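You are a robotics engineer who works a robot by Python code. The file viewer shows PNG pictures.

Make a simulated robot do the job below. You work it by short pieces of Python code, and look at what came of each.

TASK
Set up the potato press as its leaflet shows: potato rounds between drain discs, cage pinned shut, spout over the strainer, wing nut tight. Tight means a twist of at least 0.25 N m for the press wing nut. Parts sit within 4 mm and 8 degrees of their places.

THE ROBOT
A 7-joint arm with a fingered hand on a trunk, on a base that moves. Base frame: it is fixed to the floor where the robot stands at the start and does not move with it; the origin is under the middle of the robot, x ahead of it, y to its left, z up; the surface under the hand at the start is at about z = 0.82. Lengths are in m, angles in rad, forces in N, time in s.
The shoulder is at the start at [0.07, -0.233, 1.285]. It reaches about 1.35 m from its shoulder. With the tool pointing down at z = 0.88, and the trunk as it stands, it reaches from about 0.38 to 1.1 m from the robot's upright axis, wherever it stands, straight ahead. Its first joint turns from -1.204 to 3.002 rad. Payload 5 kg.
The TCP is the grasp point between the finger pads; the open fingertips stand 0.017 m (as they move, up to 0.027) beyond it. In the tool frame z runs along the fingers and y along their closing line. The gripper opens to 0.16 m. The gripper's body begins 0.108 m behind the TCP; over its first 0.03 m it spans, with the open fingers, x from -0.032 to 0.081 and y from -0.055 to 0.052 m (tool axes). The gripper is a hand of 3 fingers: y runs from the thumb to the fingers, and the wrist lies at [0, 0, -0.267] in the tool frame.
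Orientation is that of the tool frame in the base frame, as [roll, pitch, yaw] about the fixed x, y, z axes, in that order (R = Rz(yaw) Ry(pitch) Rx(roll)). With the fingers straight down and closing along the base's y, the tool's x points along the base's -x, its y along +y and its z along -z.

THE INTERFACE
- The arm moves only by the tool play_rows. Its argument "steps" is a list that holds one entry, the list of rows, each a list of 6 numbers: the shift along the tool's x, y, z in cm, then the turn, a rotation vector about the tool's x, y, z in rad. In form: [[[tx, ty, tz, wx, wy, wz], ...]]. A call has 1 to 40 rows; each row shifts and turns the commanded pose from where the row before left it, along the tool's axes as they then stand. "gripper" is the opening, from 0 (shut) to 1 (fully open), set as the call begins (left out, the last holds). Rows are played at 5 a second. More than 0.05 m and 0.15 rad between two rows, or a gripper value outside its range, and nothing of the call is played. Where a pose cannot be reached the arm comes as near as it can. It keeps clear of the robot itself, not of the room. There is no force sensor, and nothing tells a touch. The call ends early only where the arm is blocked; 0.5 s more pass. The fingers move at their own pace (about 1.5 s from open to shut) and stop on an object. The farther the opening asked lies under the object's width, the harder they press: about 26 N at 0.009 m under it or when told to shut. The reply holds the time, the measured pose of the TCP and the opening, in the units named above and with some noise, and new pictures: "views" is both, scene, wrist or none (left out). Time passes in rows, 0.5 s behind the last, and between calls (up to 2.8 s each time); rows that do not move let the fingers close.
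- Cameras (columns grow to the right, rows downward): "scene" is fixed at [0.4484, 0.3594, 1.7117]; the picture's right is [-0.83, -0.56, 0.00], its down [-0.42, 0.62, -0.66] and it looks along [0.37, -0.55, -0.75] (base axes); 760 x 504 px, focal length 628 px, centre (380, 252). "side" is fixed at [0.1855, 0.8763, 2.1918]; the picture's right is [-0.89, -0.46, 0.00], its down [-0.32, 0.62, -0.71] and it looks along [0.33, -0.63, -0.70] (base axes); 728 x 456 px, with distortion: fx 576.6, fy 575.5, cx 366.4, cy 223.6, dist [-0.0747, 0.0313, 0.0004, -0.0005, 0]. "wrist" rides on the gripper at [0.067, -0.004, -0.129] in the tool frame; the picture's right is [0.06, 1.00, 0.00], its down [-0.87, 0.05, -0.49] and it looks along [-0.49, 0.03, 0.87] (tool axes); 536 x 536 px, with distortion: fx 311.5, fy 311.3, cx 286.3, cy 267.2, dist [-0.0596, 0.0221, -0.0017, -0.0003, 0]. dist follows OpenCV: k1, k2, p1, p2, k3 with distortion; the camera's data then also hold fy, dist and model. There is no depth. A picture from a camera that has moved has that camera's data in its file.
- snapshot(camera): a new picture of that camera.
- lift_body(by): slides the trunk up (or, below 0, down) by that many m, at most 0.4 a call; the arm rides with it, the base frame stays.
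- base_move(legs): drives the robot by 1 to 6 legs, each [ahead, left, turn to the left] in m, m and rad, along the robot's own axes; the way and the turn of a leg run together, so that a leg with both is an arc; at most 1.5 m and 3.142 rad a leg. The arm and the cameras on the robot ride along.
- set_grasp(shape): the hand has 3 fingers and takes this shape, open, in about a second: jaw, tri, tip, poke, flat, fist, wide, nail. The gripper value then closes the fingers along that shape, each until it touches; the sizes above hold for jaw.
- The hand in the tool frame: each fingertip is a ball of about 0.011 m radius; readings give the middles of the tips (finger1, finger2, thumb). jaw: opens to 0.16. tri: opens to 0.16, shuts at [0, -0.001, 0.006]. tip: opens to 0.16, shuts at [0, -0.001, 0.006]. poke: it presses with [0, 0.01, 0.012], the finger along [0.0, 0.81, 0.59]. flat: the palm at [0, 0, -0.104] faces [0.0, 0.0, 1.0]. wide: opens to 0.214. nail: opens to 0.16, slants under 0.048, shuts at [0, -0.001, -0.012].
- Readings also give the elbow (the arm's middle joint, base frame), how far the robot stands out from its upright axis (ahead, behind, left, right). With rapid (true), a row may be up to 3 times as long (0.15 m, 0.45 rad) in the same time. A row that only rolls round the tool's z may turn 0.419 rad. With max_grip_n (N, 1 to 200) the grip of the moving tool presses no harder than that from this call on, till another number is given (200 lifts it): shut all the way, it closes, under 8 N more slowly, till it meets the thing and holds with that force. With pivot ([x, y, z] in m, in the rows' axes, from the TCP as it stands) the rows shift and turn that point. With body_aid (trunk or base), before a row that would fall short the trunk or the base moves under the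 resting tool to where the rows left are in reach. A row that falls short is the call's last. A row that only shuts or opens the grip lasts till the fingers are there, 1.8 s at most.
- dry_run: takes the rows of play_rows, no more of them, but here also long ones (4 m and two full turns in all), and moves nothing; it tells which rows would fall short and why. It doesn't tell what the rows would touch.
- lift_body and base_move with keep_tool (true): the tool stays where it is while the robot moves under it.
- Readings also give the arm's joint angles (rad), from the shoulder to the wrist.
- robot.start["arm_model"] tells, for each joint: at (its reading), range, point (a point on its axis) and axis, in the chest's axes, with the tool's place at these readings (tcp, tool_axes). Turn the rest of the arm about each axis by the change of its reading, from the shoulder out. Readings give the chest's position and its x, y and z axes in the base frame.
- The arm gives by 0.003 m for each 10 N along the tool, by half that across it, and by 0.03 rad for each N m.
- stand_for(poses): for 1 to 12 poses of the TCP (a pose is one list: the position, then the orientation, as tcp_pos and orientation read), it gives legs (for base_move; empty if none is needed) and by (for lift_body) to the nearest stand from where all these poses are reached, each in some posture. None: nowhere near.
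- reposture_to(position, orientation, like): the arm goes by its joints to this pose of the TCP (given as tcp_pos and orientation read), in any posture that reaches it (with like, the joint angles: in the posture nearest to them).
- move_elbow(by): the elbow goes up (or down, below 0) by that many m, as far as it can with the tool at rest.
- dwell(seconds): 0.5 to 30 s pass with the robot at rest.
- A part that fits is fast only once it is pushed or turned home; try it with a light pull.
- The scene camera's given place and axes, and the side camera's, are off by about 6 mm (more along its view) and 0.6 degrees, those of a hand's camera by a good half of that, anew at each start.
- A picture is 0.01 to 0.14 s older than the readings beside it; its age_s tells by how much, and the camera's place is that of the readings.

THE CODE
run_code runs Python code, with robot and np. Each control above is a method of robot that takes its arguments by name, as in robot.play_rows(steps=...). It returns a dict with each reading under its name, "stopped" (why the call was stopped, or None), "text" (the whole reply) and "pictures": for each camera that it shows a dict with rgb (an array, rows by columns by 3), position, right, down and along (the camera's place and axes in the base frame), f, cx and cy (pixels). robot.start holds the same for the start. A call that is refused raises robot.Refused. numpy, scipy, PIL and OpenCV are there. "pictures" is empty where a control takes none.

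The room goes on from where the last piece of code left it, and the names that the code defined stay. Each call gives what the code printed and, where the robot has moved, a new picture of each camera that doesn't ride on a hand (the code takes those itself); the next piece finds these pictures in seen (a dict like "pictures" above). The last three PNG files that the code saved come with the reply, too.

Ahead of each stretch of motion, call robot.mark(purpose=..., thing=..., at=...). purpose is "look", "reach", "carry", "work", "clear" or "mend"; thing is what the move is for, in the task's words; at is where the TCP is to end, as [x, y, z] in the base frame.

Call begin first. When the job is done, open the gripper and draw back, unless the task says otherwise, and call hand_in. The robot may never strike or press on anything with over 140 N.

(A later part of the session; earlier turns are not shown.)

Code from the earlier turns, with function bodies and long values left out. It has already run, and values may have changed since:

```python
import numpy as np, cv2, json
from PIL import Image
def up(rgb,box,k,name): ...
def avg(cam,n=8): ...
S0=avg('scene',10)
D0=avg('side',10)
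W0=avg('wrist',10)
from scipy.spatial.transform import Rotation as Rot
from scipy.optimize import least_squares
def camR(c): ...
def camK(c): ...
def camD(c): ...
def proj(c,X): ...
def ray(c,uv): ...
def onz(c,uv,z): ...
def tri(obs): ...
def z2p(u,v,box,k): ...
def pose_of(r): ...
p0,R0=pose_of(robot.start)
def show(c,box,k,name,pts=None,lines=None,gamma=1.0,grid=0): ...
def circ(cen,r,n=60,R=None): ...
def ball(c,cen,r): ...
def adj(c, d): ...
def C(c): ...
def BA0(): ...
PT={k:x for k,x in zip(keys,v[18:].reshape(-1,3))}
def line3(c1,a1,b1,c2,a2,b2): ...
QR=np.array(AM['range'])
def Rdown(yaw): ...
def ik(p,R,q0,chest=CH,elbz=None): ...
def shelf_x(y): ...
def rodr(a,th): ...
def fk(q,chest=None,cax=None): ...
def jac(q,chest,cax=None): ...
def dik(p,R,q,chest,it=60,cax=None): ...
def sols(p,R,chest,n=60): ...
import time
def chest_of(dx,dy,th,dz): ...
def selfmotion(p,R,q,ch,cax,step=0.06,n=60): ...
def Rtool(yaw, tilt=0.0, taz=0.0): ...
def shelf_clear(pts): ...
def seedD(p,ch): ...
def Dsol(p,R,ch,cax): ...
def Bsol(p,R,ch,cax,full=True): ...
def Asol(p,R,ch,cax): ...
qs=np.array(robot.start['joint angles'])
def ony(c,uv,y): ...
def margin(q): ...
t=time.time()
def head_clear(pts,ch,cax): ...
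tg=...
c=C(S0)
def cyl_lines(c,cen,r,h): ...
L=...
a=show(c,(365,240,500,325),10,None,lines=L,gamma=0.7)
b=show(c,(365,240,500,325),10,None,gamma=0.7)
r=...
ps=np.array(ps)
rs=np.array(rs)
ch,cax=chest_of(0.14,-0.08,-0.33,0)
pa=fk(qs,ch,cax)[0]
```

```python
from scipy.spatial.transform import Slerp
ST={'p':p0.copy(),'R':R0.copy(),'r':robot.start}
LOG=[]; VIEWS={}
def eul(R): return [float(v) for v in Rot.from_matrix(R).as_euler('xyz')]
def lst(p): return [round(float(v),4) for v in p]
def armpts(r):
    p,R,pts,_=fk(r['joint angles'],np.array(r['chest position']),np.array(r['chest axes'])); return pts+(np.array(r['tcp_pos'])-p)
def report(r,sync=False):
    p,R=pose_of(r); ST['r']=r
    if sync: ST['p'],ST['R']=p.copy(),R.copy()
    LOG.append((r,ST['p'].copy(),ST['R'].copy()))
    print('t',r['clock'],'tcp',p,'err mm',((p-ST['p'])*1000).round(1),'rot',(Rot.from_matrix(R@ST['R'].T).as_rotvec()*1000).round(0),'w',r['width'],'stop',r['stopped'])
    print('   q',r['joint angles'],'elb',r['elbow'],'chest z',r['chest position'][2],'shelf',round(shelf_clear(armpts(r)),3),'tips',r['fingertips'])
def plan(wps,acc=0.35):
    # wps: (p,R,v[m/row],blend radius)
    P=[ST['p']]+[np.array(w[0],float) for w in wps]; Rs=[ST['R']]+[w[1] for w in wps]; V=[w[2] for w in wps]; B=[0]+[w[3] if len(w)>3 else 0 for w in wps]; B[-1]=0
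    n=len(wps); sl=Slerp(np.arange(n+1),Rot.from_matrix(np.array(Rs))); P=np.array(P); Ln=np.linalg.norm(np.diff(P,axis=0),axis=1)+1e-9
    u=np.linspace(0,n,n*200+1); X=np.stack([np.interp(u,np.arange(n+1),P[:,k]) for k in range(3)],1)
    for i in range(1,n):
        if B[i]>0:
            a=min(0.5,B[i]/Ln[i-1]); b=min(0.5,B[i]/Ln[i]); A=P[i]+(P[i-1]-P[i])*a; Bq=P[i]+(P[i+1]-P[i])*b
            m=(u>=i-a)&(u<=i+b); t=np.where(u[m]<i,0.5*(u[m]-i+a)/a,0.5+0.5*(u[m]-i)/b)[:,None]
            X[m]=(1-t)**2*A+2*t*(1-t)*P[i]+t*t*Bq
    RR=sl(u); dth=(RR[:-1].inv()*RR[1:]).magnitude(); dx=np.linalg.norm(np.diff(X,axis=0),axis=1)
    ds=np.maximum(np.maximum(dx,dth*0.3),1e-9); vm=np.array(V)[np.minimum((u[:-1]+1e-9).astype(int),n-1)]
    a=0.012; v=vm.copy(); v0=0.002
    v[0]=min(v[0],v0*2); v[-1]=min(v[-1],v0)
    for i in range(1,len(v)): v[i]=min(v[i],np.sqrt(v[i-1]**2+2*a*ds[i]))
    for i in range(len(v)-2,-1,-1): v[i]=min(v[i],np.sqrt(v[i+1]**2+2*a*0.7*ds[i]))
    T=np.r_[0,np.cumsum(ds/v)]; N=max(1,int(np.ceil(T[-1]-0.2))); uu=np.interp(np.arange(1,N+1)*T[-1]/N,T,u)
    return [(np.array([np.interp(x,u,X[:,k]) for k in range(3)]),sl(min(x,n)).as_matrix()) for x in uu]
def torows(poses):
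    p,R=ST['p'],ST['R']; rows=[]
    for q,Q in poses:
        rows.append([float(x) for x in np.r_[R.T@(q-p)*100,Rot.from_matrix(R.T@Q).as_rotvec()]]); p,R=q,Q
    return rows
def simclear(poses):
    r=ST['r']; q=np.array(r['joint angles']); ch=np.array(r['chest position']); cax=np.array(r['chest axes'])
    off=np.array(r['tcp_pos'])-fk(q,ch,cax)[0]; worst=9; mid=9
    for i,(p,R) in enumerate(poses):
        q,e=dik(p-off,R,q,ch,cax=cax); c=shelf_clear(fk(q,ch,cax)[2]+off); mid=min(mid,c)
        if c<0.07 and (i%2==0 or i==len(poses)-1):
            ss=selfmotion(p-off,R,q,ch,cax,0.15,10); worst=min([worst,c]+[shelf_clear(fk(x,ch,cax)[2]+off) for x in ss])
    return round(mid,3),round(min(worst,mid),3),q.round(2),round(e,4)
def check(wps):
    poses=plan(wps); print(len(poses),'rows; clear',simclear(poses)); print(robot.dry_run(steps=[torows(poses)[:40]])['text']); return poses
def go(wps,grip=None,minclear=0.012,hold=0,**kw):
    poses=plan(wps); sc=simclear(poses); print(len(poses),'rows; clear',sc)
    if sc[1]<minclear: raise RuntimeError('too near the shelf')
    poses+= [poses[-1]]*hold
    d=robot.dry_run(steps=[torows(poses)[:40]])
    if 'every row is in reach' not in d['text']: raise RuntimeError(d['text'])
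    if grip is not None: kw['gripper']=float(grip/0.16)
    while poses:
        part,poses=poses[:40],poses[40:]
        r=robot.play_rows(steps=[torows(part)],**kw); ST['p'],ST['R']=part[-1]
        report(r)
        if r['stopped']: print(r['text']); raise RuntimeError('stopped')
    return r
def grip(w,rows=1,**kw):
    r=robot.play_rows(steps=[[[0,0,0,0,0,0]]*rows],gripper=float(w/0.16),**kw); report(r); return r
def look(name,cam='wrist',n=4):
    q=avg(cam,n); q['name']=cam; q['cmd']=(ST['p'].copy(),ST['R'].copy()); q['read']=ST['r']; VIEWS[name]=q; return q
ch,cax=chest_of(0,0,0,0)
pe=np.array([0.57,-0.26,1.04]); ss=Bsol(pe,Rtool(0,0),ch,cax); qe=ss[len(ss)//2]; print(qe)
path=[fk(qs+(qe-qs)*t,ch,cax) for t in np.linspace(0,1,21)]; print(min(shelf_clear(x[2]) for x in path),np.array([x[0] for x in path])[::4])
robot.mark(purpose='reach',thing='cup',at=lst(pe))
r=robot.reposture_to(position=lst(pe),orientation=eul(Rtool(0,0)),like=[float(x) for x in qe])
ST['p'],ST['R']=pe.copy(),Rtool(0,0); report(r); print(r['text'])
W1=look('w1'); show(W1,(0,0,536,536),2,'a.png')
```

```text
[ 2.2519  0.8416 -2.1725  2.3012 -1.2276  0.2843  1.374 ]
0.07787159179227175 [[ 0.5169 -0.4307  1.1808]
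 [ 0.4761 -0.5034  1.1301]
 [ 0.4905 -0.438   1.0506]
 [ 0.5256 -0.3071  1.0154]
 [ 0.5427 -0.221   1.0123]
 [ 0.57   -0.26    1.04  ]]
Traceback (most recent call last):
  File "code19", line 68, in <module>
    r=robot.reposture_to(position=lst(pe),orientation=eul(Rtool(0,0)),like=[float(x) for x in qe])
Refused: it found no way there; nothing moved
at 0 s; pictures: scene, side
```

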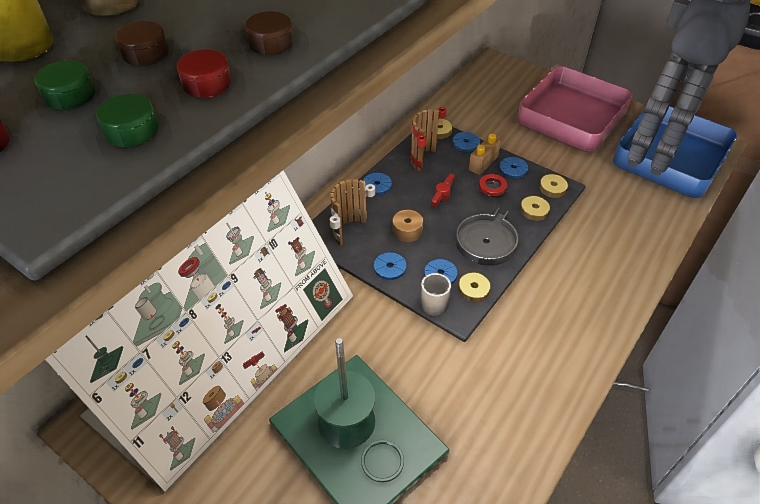

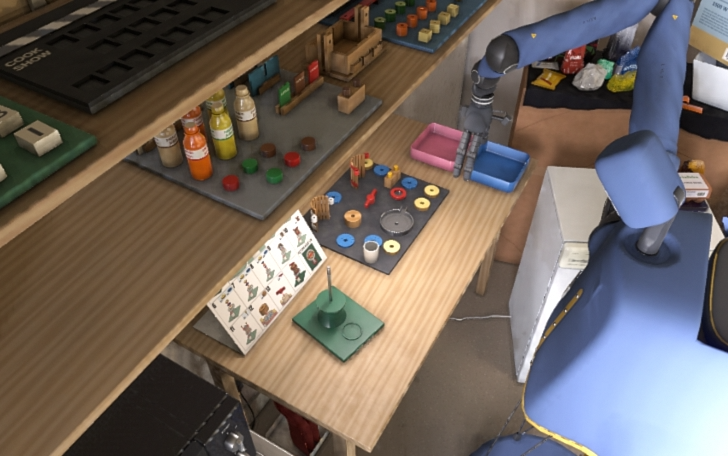

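```python
ch,cax=chest_of(0,0,0,0); pa=fk(qs,ch,cax)[0]
cands=[]
for pe in ([0.57,-0.26,1.04],[0.57,-0.26,0.98],[0.6,-0.3,0.96],[0.55,-0.35,0.96],[0.6,-0.2,0.96],[0.6,-0.1,0.98],[0.52,-0.3,1.0]):
    pe=np.array(pe); ss=Bsol(pe,Rtool(0,0),ch,cax)
    for qe in ss[::3]:
        path=[fk(qs+(qe-qs)*t,ch,cax) for t in np.linspace(0,1,21)]
        P=np.array([x[0] for x in path]); d=pe-pa; tt=np.clip((P-pa)@d/(d@d),0,1); dev=np.linalg.norm(P-pa-tt[:,None]*d,axis=1).max()
        dev2=np.linalg.norm(P-pa-np.linspace(0,1,21)[:,None]*d,axis=1).max()
        print(pe,qe.round(2),'sink',(pe[2]-P[:,2].min()).round(3),'dev',dev.round(3),dev2.round(3),'clr',round(min(shelf_clear(x[2]) for x in path),3),'elb',path[-1][2][3].round(2))
for p in ([0.57,-0.26,1.04],[0.735,0.036,1.08],[0.74,-0.1,0.9]):
    print(p,robot.dry_run(steps=[torows([(np.array(p),Rtool(0,0))])])['text'])
```

```text
[ 0.57 -0.26  1.04] [ 2.5   0.66 -2.55  2.31 -0.89  0.32  1.41] sink 0.034 dev 0.126 0.173 clr 0.082 elb [ 0.37 -0.56  1.64]
[ 0.57 -0.26  1.04] [ 2.39  0.76 -2.37  2.31 -1.07  0.31  1.39] sink 0.029 dev 0.11 0.13 clr 0.08 elb [ 0.38 -0.6   1.58]
[ 0.57 -0.26  1.04] [ 2.25  0.84 -2.17  2.3  -1.23  0.28  1.37] sink 0.028 dev 0.117 0.13 clr 0.078 elb [ 0.39 -0.63  1.52]
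[ 0.57 -0.26  1.04] [ 2.1   0.89 -1.97  2.3  -1.37  0.26  1.36] sink 0.029 dev 0.123 0.14 clr 0.076 elb [ 0.4  -0.65  1.47]
[ 0.57 -0.26  0.98] [ 2.36  0.68 -2.53  2.31 -0.9   0.2   1.4 ] sink 0.023 dev 0.117 0.164 clr 0.094 elb [ 0.41 -0.57  1.59]
[ 0.57 -0.26  0.98] [ 2.25  0.78 -2.34  2.3  -1.07  0.18  1.39] sink 0.019 dev 0.119 0.125 clr 0.094 elb [ 0.41 -0.61  1.53]
[ 0.57 -0.26  0.98] [ 2.11  0.86 -2.14  2.3  -1.23  0.16  1.37] sink 0.016 dev 0.128 0.136 clr 0.092 elb [ 0.42 -0.64  1.47]
[ 0.57 -0.26  0.98] [ 1.95  0.9  -1.93  2.29 -1.37  0.14  1.36] sink 0.016 dev 0.136 0.145 clr 0.09 elb [ 0.42 -0.65  1.42]
[ 0.6  -0.3   0.96] [ 2.31  0.75 -2.53  2.23 -0.95  0.19  1.28] sink 0.027 dev 0.118 0.154 clr 0.08 elb [ 0.4  -0.6   1.55]
[ 0.6  -0.3   0.96] [ 2.19  0.85 -2.33  2.22 -1.12  0.16  1.25] sink 0.022 dev 0.129 0.133 clr 0.082 elb [ 0.4  -0.64  1.5 ]
[ 0.6  -0.3   0.96] [ 2.05  0.92 -2.13  2.21 -1.26  0.13  1.24] sink 0.018 dev 0.139 0.144 clr 0.082 elb [ 0.4  -0.66  1.44]
[ 0.6  -0.3   0.96] [ 1.89  0.96 -1.92  2.21 -1.4   0.11  1.22] sink 0.016 dev 0.146 0.153 clr 0.08 elb [ 0.41 -0.67  1.39]
[ 0.55 -0.35  0.96] [ 2.34  0.93 -2.51  2.31 -1.08  0.14  1.21] sink 0.024 dev 0.123 0.127 clr 0.105 elb [ 0.34 -0.67  1.51]
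[ 0.55 -0.35  0.96] [ 2.2   1.02 -2.3   2.31 -1.23  0.12  1.19] sink 0.019 dev 0.133 0.134 clr 0.105 elb [ 0.34 -0.7   1.46]
[ 0.55 -0.35  0.96] [ 2.04  1.07 -2.09  2.31 -1.35  0.1   1.19] sink 0.015 dev 0.141 0.141 clr 0.105 elb [ 0.34 -0.71  1.41]
[ 0.55 -0.35  0.96] [ 1.88  1.11 -1.87  2.3  -1.46  0.09  1.18] sink 0.013 dev 0.146 0.147 clr 0.105 elb [ 0.34 -0.72  1.36]
[ 0.6  -0.2   0.96] [ 2.32  0.51 -2.53  2.24 -0.78  0.21  1.5 ] sink 0.022 dev 0.133 0.186 clr 0.073 elb [ 0.46 -0.49  1.61]
[ 0.6  -0.2   0.96] [ 2.21  0.62 -2.36  2.23 -0.96  0.19  1.47] sink 0.015 dev 0.116 0.138 clr 0.074 elb [ 0.47 -0.54  1.55]
[ 0.6  -0.2   0.96] [ 2.08  0.7  -2.17  2.23 -1.14  0.16  1.44] sink 0.012 dev 0.125 0.138 clr 0.077 elb [ 0.47 -0.57  1.49]
[ 0.6  -0.2   0.96] [ 1.94  0.76 -1.97  2.22 -1.29  0.13  1.43] sink 0.012 dev 0.135 0.151 clr 0.081 elb [ 0.48 -0.59  1.43]
[ 0.6  -0.2   0.96] [ 1.78  0.79 -1.77  2.21 -1.44  0.1   1.41] sink 0.013 dev 0.145 0.162 clr 0.082 elb [ 0.48 -0.61  1.37]
[ 0.6  -0.1   0.98] [ 1.81  0.6  -1.75  2.18 -1.42  0.14  1.58] sink 0.01 dev 0.137 0.166 clr 0.058 elb [ 0.54 -0.52  1.4 ]
[ 0.6  -0.1   0.98] [ 1.96  0.56 -1.94  2.19 -1.25  0.18  1.59] sink 0.006 dev 0.125 0.153 clr 0.062 elb [ 0.53 -0.5   1.46]
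[ 0.6  -0.1   0.98] [ 2.1   0.5  -2.13  2.2  -1.07  0.22  1.62] sink 0.006 dev 0.114 0.138 clr 0.063 elb [ 0.52 -0.48  1.53]
[ 0.6  -0.1   0.98] [ 2.23  0.42 -2.3   2.2  -0.89  0.25  1.65] sink 0.009 dev 0.104 0.146 clr 0.066 elb [ 0.5  -0.44  1.59]
[ 0.6  -0.1   0.98] [ 2.33  0.32 -2.47  2.21 -0.69  0.27  1.68] sink 0.014 dev 0.132 0.195 clr 0.069 elb [ 0.48 -0.39  1.64]
[ 0.52 -0.3   1.  ] [ 2.46  0.81 -2.55  2.41 -0.98  0.2   1.37] sink 0.025 dev 0.109 0.152 clr 0.105 elb [ 0.35 -0.63  1.58]
[ 0.52 -0.3   1.  ] [ 2.33  0.91 -2.36  2.41 -1.15  0.19  1.36] sink 0.02 dev 0.118 0.12 clr 0.105 elb [ 0.35 -0.66  1.52]
[ 0.52 -0.3   1.  ] [ 2.18  0.98 -2.15  2.41 -1.29  0.18  1.36] sink 0.018 dev 0.126 0.129 clr 0.105 elb [ 0.36 -0.68  1.47]
[ 0.52 -0.3   1.  ] [ 2.02  1.02 -1.94  2.4  -1.41  0.18  1.35] sink 0.017 dev 0.132 0.136 clr 0.105 elb [ 0.37 -0.7   1.42]
[0.57, -0.26, 1.04] every row is in reach
fingertips at the last pose, as now bent (base frame): [[0.553, -0.17, 1.032], [0.583, -0.17, 1.032], [0.568, -0.352, 1.035]]
[0.735, 0.036, 1.08] would fall short: row 1 (row 1: joint 1, 2, 5 at its end (1 is at the shoulder); short by 0.161 m and 0.0 rad; another posture of the arm reaches the last pose; with body_aid the robot looks for a place from which the rows are in reach)
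fingertips at the last pose, as now bent (base frame): [[0.717, 0.127, 1.071], [0.747, 0.127, 1.071], [0.733, -0.055, 1.074]]
[0.74, -0.1, 0.9] would fall short: row 1 (row 1: joint 1, 2 at its end (1 is at the shoulder); short by 0.081 m and 0.0 rad; another posture of the arm reaches the last pose; with body_aid the robot looks for a place from which the rows are in reach)
fingertips at the last pose, as now bent (base frame): [[0.723, -0.01, 0.892], [0.753, -0.01, 0.892], [0.738, -0.192, 0.894]]
at 0 s; pictures: scene, side
```

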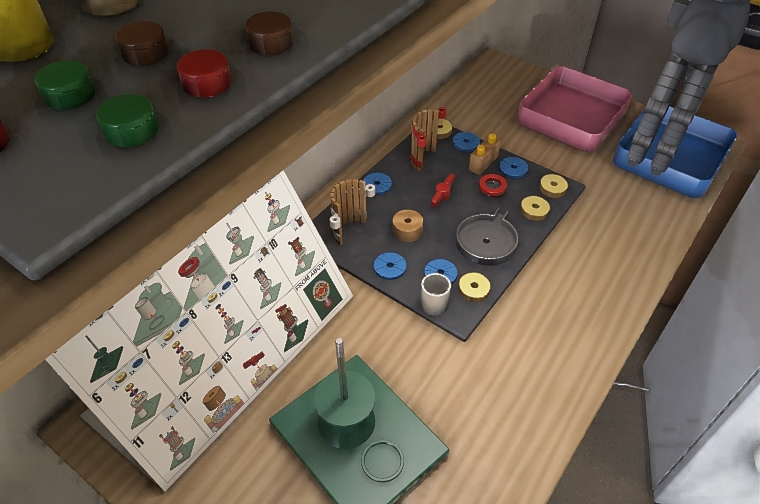

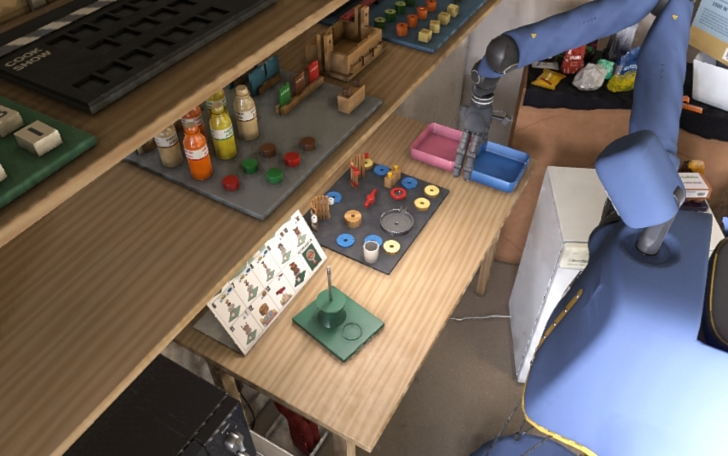

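```python
done=False
for pe in ([0.55,-0.26,1.0],[0.52,-0.3,1.0],[0.55,-0.35,0.98],[0.57,-0.2,0.98]):
    pe=np.array(pe); ss=Bsol(pe,Rtool(0,0),ch,cax)
    for qe in [ss[int(len(ss)*f)] for f in (0.5,0.25,0.8)]:
        try:
            robot.mark(purpose='reach',thing='cup',at=lst(pe))
            r=robot.reposture_to(position=lst(pe),orientation=eul(Rtool(0,0)),like=[float(x) for x in qe]); done=True; break
        except robot.Refused as e: print(pe,qe.round(2),e)
    if done: break
if done:
    ST['p'],ST['R']=pe.copy(),Rtool(0,0); report(r); print(qe,r['text'])
    W1=look('w1'); show(W1,(0,0,536,536),2,'a.png')
```

```text
t 11.3 tcp [ 0.5499 -0.2612  0.9999] err mm [-0.1 -1.2 -0.1] rot [ 3.  1. -4.] w 0.1601 stop None
   q [2.159, 0.871, -2.114, 2.358, -1.26, 0.202, 1.422] elb [0.4019, -0.6425, 1.48] chest z 1.2838 shelf 0.104 tips [[0.0149, 0.0892, 0.0058], [-0.0134, 0.0901, 0.0063], [-0.0005, -0.0916, 0.0049]]
[ 2.192   0.8535 -2.1859  2.348  -1.2041  0.1993  1.407 ] clock: 11.3
tcp_pos: [0.5499, -0.2612, 0.9999]
orientation: [3.139, -0.001, 3.138]
width: 0.1601
shape: jaw
fingertips: [[0.0149, 0.0892, 0.0058], [-0.0134, 0.0901, 0.0063], [-0.0005, -0.0916, 0.0049]]
joint angles: [2.159, 0.871, -2.114, 2.358, -1.26, 0.202, 1.422]
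elbow: [0.4019, -0.6425, 1.48]
trunk travel left (down, up): [-0.675, 0.265]
robot x, y, heading: [0.0005, 0.0021, 0.001]
stands out: [0.6, 0.28, 0.28, 0.742]
chest position: [0.0035, -0.0052, 1.2838]
chest axes: [[1.0, 0.0, -0.0036], [0.0, 1.0, 0.0045], [0.0036, -0.0045, 1.0]]
at 11 s; pictures: scene, side, a.png
```

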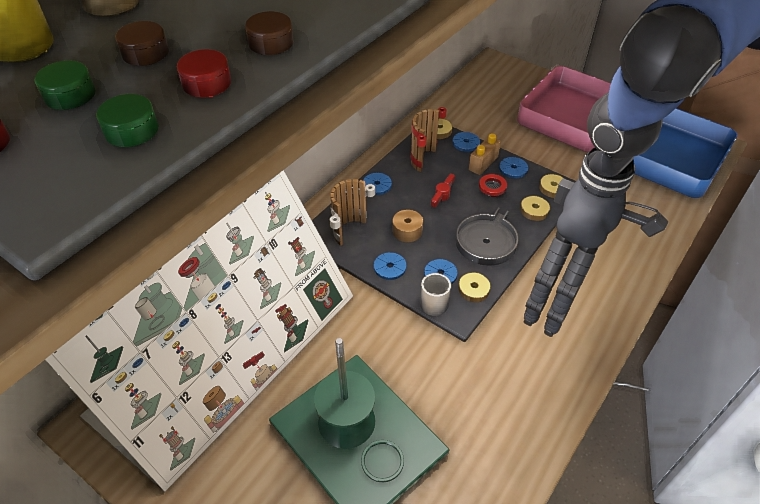

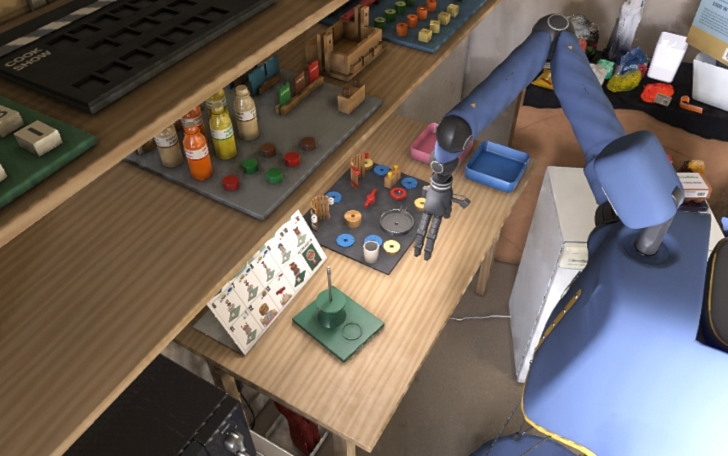

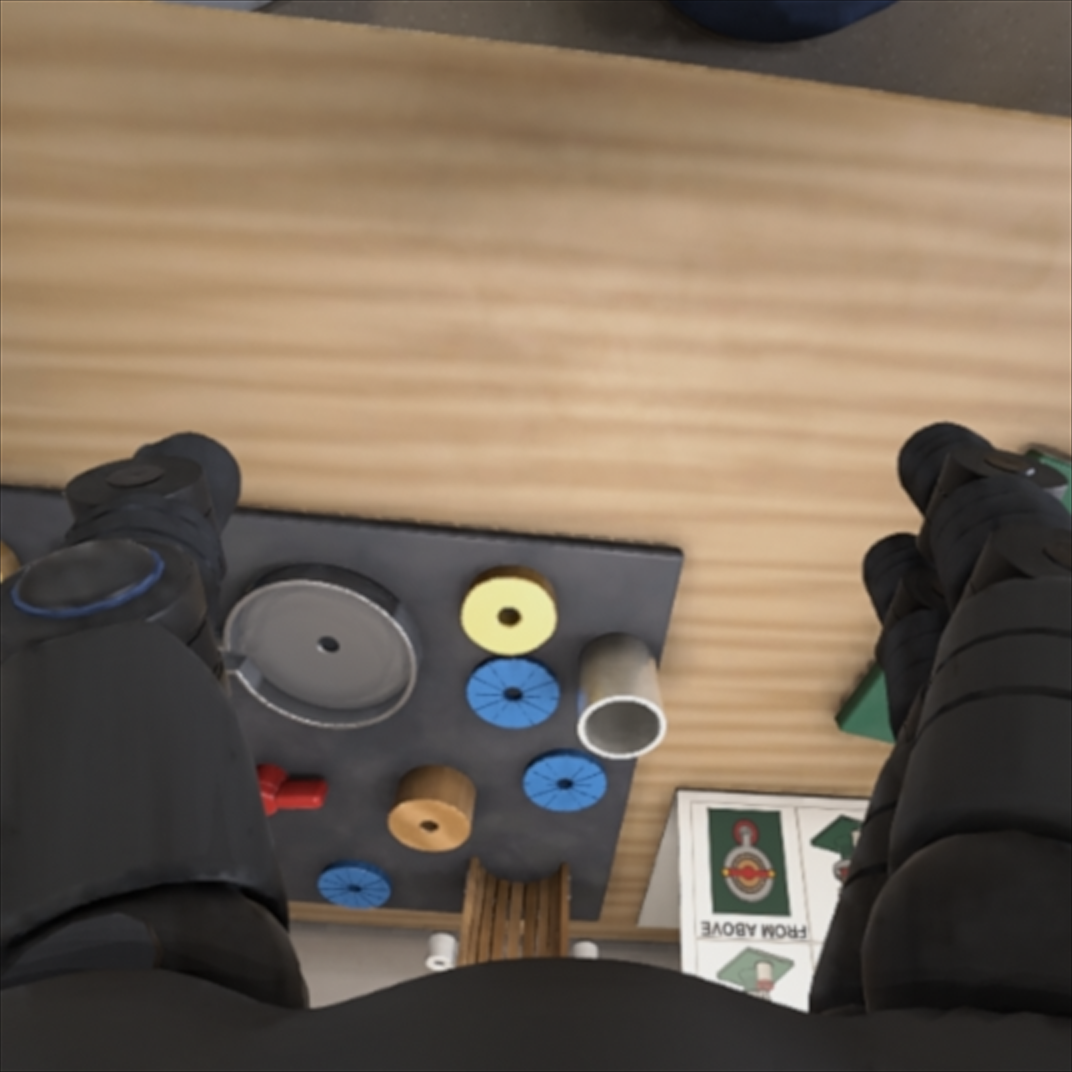

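```python
S1=look('s1','scene',6); D1=look('d1','side',6)
def simbody(seq):
    q=np.array(ST['r']['joint angles']); prev=np.array([0,0,0,0.])
    for s_ in seq:
        s_=np.array(s_,float)
        for t in np.linspace(0,1,15)[1:]:
            ch,cax=chest_of(*(prev+(s_-prev)*t)); q,e=dik(ST['p'],ST['R'],q,ch,cax=cax)
        print(s_,q.round(2),round(e,4),fk(q,ch,cax)[2][3].round(2),'head',round(head_clear(fk(q,ch,cax)[2],ch,cax),3)); prev=s_
simbody([(0,0,0,-0.34),(0.14,-0.08,-0.33,-0.34)])
simbody([(0.14,-0.08,-0.33,0),(0.14,-0.08,-0.33,-0.34)])
c=C(S1); pts=armpts(ST['r']); tp=np.array(ST['r']['fingertips'])@ST['R'].T+ST['p']
show(c,(490,0,760,350),4,'a.png',pts=proj(c,pts[4:]),lines=[ball(c,pts[4],0.045),ball(c,pts[5],0.035),ball(c,pts[6],0.03)]+[ball(c,t,0.011) for t in tp],gamma=0.7)
```

```text
[ 0.    0.    0.   -0.34] [ 2.72  0.76 -2.13  2.1  -1.47  0.82  1.16] 0.0 [ 0.26 -0.6   1.33] head 0.222
[ 0.14 -0.08 -0.33 -0.34] [ 2.64  0.51 -1.79  2.23 -1.18  0.92  1.48] 0.0 [ 0.29 -0.63  1.39] head 0.181
[ 0.14 -0.08 -0.33  0.  ] [ 2.07  0.4  -1.91  2.48 -1.12  0.18  1.71] 0.0 [ 0.52 -0.65  1.53] head 0.199
[ 0.14 -0.08 -0.33 -0.34] [ 2.55  0.52 -1.68  2.23 -1.29  0.9   1.47] 0.0 [ 0.32 -0.65  1.37] head 0.185
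at 11 s; pictures: a.png
```

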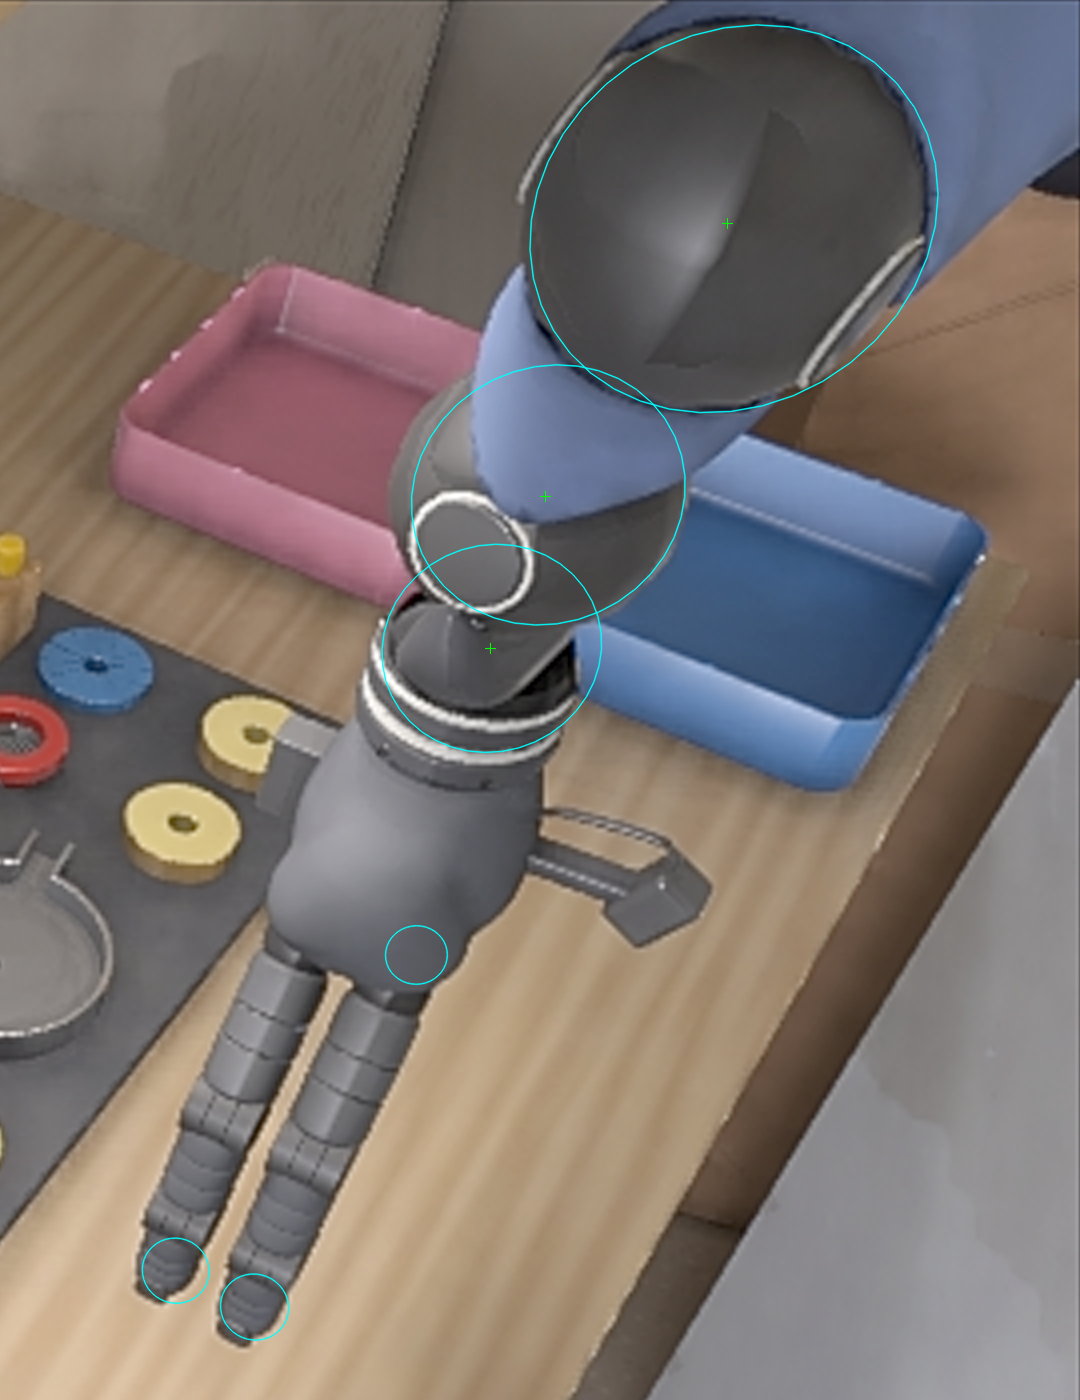

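```python
def shelf_clear(pts):
    best=9; t=np.linspace(0,1,20)[:,None]
    for a,b,r in [(pts[3],pts[4],0.048),(pts[4],pts[5],0.042),(pts[1],pts[3],0.06)]:
        P=a+(b-a)*t; dx=np.maximum(0,shelf_x(P[:,1])-P[:,0]); dz=np.maximum(0,np.maximum(1.423-P[:,2],P[:,2]-1.47))
        best=min(best,np.hypot(dx,dz).min()-r)
    return best
robot.mark(purpose='reach',thing='cup',at=lst(ST['p']))
r=robot.lift_body(by=-0.34,keep_tool=True); report(r)
if not r['stopped']:
    r=robot.base_move(legs=[[0.15,-0.06,-0.33]],keep_tool=True); report(r)
print(r['text'])
W2=look('w2'); show(W2,(0,0,536,536),2,'a.png')
```

```text
t 17.1 tcp [ 0.549  -0.2601  0.9996] err mm [-1.  -0.1 -0.4] rot [ 3.  1. -4.] w 0.1601 stop None
   q [2.74, 0.742, -2.142, 2.107, -1.459, 0.834, 1.166] elb [0.2592, -0.5892, 1.3374] chest z 0.9441 shelf 0.153 tips [[0.0149, 0.0892, 0.0058], [-0.0134, 0.0901, 0.0063], [-0.0005, -0.0916, 0.0049]]
t 21.1 tcp [ 0.5495 -0.2649  1.0017] err mm [-0.5 -4.9  1.7] rot [ -4.  -3. -15.] w 0.1601 stop None
   q [2.655, 0.489, -1.791, 2.225, -1.178, 0.93, 1.494] elb [0.2848, -0.6299, 1.3935] chest z 0.9449 shelf 0.152 tips [[0.0149, 0.0892, 0.0058], [-0.0134, 0.0901, 0.0063], [-0.0005, -0.0916, 0.0049]]
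clock: 21.1
tcp_pos: [0.5495, -0.2649, 1.0017]
orientation: [-3.138, 0.003, 3.127]
width: 0.1601
shape: jaw
fingertips: [[0.0149, 0.0892, 0.0058], [-0.0134, 0.0901, 0.0063], [-0.0005, -0.0916, 0.0049]]
joint angles: [2.655, 0.489, -1.791, 2.225, -1.178, 0.93, 1.494]
elbow: [0.2848, -0.6299, 1.3935]
trunk travel left (down, up): [-0.335, 0.605]
robot x, y, heading: [0.1389, -0.0825, -0.338]
stands out: [0.506, 0.28, 0.28, 0.552]
chest position: [0.1414, -0.0876, 0.9449]
chest axes: [[0.943, -0.3327, -0.0026], [0.3327, 0.943, 0.0029], [0.0015, -0.0036, 1.0]]
at 21 s; pictures: scene, side, a.png
```

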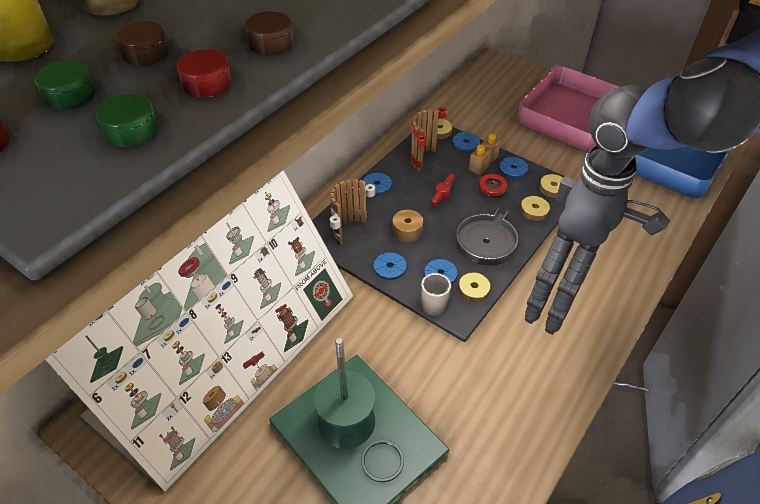

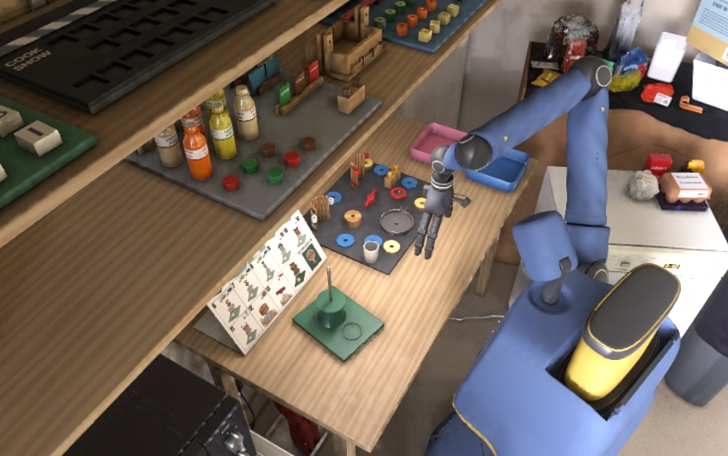

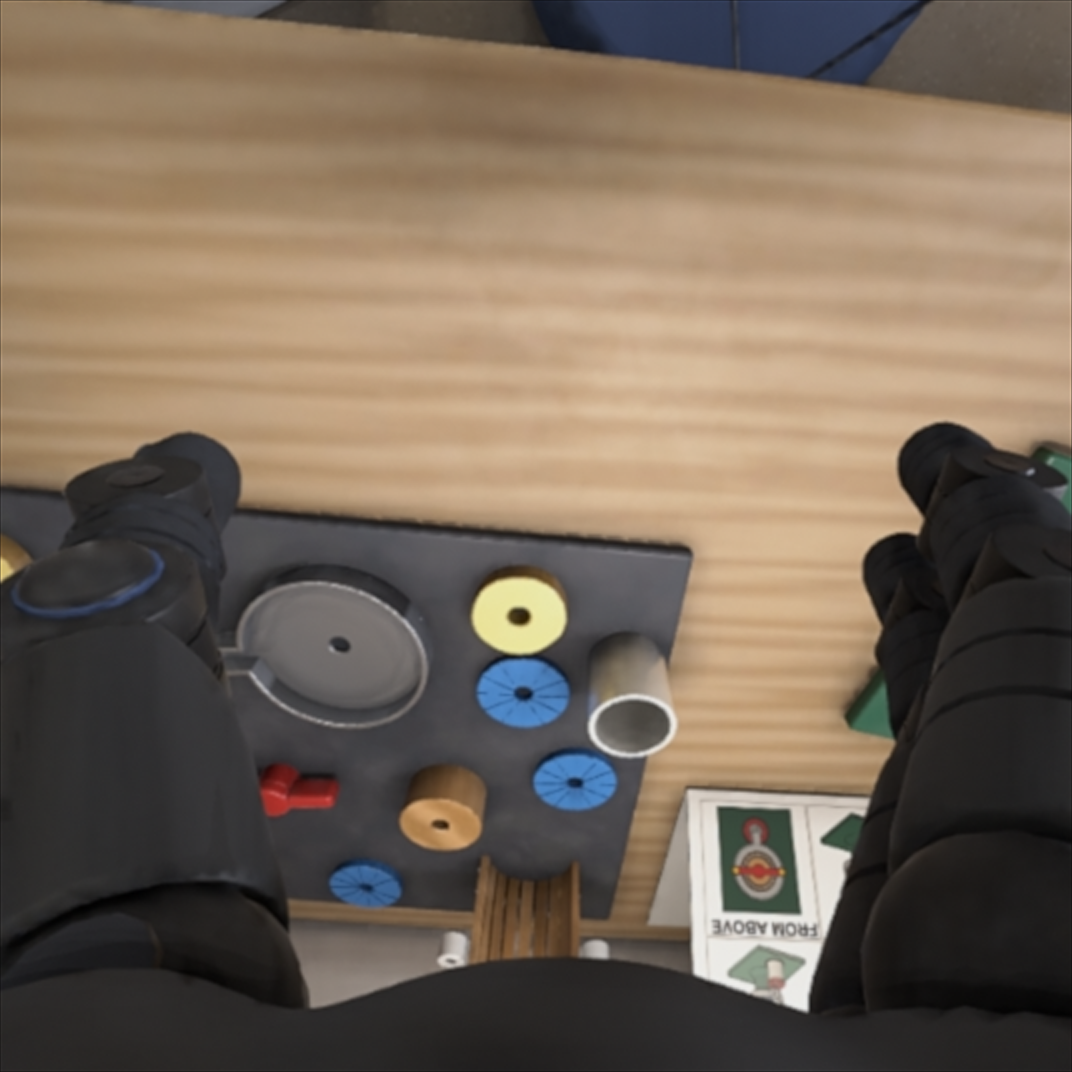

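```python
ST['p'],ST['R']=pose_of(ST['r']); ST['n']=1
from scipy.ndimage import map_coordinates, gaussian_filter
def chan(v,kind):
    f=v.get('f32',v['rgb']).astype(np.float32)
    if kind=='lum': return f.mean(2)
    if kind=='blue': return f[...,2]
    if kind=='red': return f[...,0]-0.5*(f[...,1]+f[...,2])
    if kind=='green': return f[...,1]-0.5*(f[...,0]+f[...,2])
    if kind=='yel': return 0.5*(f[...,0]+f[...,1])
    if kind=='r': return f[...,0]
    if kind=='g': return f[...,1]
def edgepts(c,img,cen,r,R,pol,srch,ang,thr=4):
    R=np.eye(3) if R is None else R
    d=np.c_[np.cos(ang),np.sin(ang),0*ang]@R.T; t=np.c_[-np.sin(ang),np.cos(ang),0*ang]@R.T
    uv=proj(c,cen+r*d); tn=proj(c,cen+r*d+1e-4*t)-uv; tn/=np.linalg.norm(tn,axis=1,keepdims=True)
    n=np.c_[tn[:,1],-tn[:,0]]; o=proj(c,cen+(r+1e-4)*d)-uv; n*=np.sign((n*o).sum(1))[:,None]
    s=np.arange(-srch-0.5,srch+0.51,0.1); Pp=uv[:,None]+n[:,None]*s[None,:,None]
    pr=map_coordinates(img,[Pp[...,1],Pp[...,0]],order=3,mode='nearest')
    g=(pr[:,10:]-pr[:,:-10]); g=np.abs(g) if pol==0 else -pol*g; ss=s[5:-5]
    k=g.argmax(1); gm=g.max(1); ok=(k>0)&(k<len(ss)-1)&(gm>thr)
    return uv+n*ss[k][:,None],n,ok,gm
def fitc(v,cen,r,kind='lum',pol=1,srch=(3,1.5,1.2),R=None,arc=(0,360),fixr=False,c=None,n=72,thr=4,depth=False):
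    # pol=+1: brighter inside.  fits the centre in the circle's plane (depth: in 3D with fixed r)
    c=C(v) if c is None else c; img=chan(v,kind); cen=np.array(cen,float); Rm=np.eye(3) if R is None else R
    arcs=arc if isinstance(arc[0],(tuple,list)) else [arc]
    ang=np.concatenate([np.radians(np.arange(a,b,360/n)) for a,b in arcs]); d=np.c_[np.cos(ang),np.sin(ang),0*ang]@Rm.T
    for sr in srch:
        E,N,ok,gm=edgepts(c,img,cen,r,R,pol,sr,ang,thr)
        if ok.sum()<6: return None
        def un(x): return (cen+Rm@x,r) if depth else (cen+Rm[:,:2]@x[:2],r+(0 if fixr else x[2]))
        def res(x):
            ce,rr=un(x*1e-3); return np.r_[((proj(c,ce+rr*d[ok])-E[ok])*N[ok]).sum(1),x*1e-3]
        s=least_squares(res,np.zeros(3),loss='cauchy',f_scale=0.3); cen,r=un(s.x*1e-3)
    e=s.fun[:-3]
    return dict(cen=cen,r=r,uv=proj(c,cen)[0],rms=float(np.median(np.abs(e))),n=int((np.abs(e)<0.6).sum()),E=E[ok])
VIEWS.update(s0=S0,d0=D0,w0=W0)
SPEC={**{k:(0.0275,'yel') for k in ('potA','potB','potC','potD')},**{k:(0.029,'blue') for k in ('disc1','disc2','disc3','disc4','disc5')},'block':(0.0275,'r'),'cup':(0.022,'lum')}
vis={'s0':['potA','potB','potC','disc1','disc2','disc3','disc4','disc5','block','cup'],'d0':['potA','potB','potC','disc1','disc2','disc4','block','cup'],'w0':list(SPEC),'w1':['potC','disc3','disc4','disc5','block','cup'],'w2':['potC','disc3','disc4','disc5','block','cup']}
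FO={}
for vn,ks in vis.items():
    L=[]
    for k in ks:
        f=fitc(VIEWS[vn],PT[k],SPEC[k][0],SPEC[k][1],srch=(3,2,1.2))
        if f: FO[(vn,k)]=f; print(vn,k,((f['cen']-PT[k])*1000).round(1),round(f['r']*1000,2),round(f['rms'],2),f['n']); L.append(proj(C(VIEWS[vn]),circ(f['cen'],f['r'])))
    if vn=='w1': show(VIEWS[vn],(100,260,420,480),4,'a.png',lines=L)
    if vn=='s0': show(VIEWS[vn],(320,100,590,330),5,'b.png',lines=L)
```

```text
s0 potA [-0.2  0.2  0. ] 26.84 0.11 72
s0 potB [-0.9  0.4  0. ] 27.1 0.2 71
s0 potC [-0.5 -0.5  0. ] 26.9 0.11 71
s0 disc1 [0.4 0.5 0. ] 29.2 0.11 72
s0 disc2 [-1.1 -0.9  0. ] 29.73 0.22 59
s0 disc3 [-0.3  0.5  0. ] 29.04 0.11 62
s0 disc4 [-0.4  0.2  0. ] 29.03 0.1 72
s0 disc5 [ 0.1 -0.4  0. ] 28.69 0.14 59
s0 block [-0.6  0.7  0. ] 28.14 0.11 72
s0 cup [-0.3  0.6  0. ] 24.18 0.1 72
d0 potA [0.4 0.1 0. ] 26.89 0.1 72
d0 potB [-0.4 -0.1  0. ] 27.1 0.09 72
d0 potC [-0.4 -0.3  0. ] 27.28 0.12 72
d0 disc1 [0.3 0.9 0. ] 29.09 0.11 70
d0 disc2 [0.8 1.2 0. ] 28.06 0.22 55
d0 disc4 [-0.2  0.3  0. ] 29.04 0.08 72
d0 block [-0.2  0.9  0. ] 28.42 0.1 72
d0 cup [-0.5  1.4  0. ] 25.55 0.13 70
w0 potA [ 0.5 -0.9  0. ] 27.1 0.16 70
w0 potB [-0.1 -0.4  0. ] 27.23 0.18 72
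w0 potC [0.8 0.  0. ] 27.39 0.1 72
w0 potD [ 1.9 -1.7  0. ] 27.16 0.1 72
w0 disc1 [ 1.4 -0.9  0. ] 29.52 0.1 71
w0 disc2 [ 0.9 -2.1  0. ] 29.74 0.1 57
w0 disc3 [ 2.7 -0.4  0. ] 29.37 0.1 72
w0 disc4 [1.9 0.6 0. ] 29.47 0.08 72
w0 disc5 [1.5 0.3 0. ] 29.37 0.09 72
w0 block [1.6 0.  0. ] 28.68 0.1 72
w0 cup [1.1 0.9 0. ] 24.77 0.1 72
w1 potC [ 0.5 -0.4  0. ] 27.47 0.21 70
w1 disc3 [ 5.1 -1.5  0. ] 29.74 0.1 61
w1 disc4 [2.9 0.5 0. ] 29.62 0.1 72
w1 disc5 [ 1.7 -0.1  0. ] 29.49 0.11 72
w1 block [ 2.8 -0.6  0. ] 28.72 0.1 71
w1 cup [1.4 1.1 0. ] 24.64 0.1 72
w2 potC [ 1.  -0.6  0. ] 27.42 0.2 66
w2 disc3 [ 4.8 -2.   0. ] 29.58 0.2 62
w2 disc4 [3.1 0.  0. ] 29.64 0.11 72
w2 disc5 [ 2.  -0.5  0. ] 29.46 0.1 72
w2 block [ 2.8 -0.8  0. ] 28.65 0.11 72
w2 cup [1.8 0.5 0. ] 24.61 0.09 72
at 21 s; pictures: b.png, a.png
```

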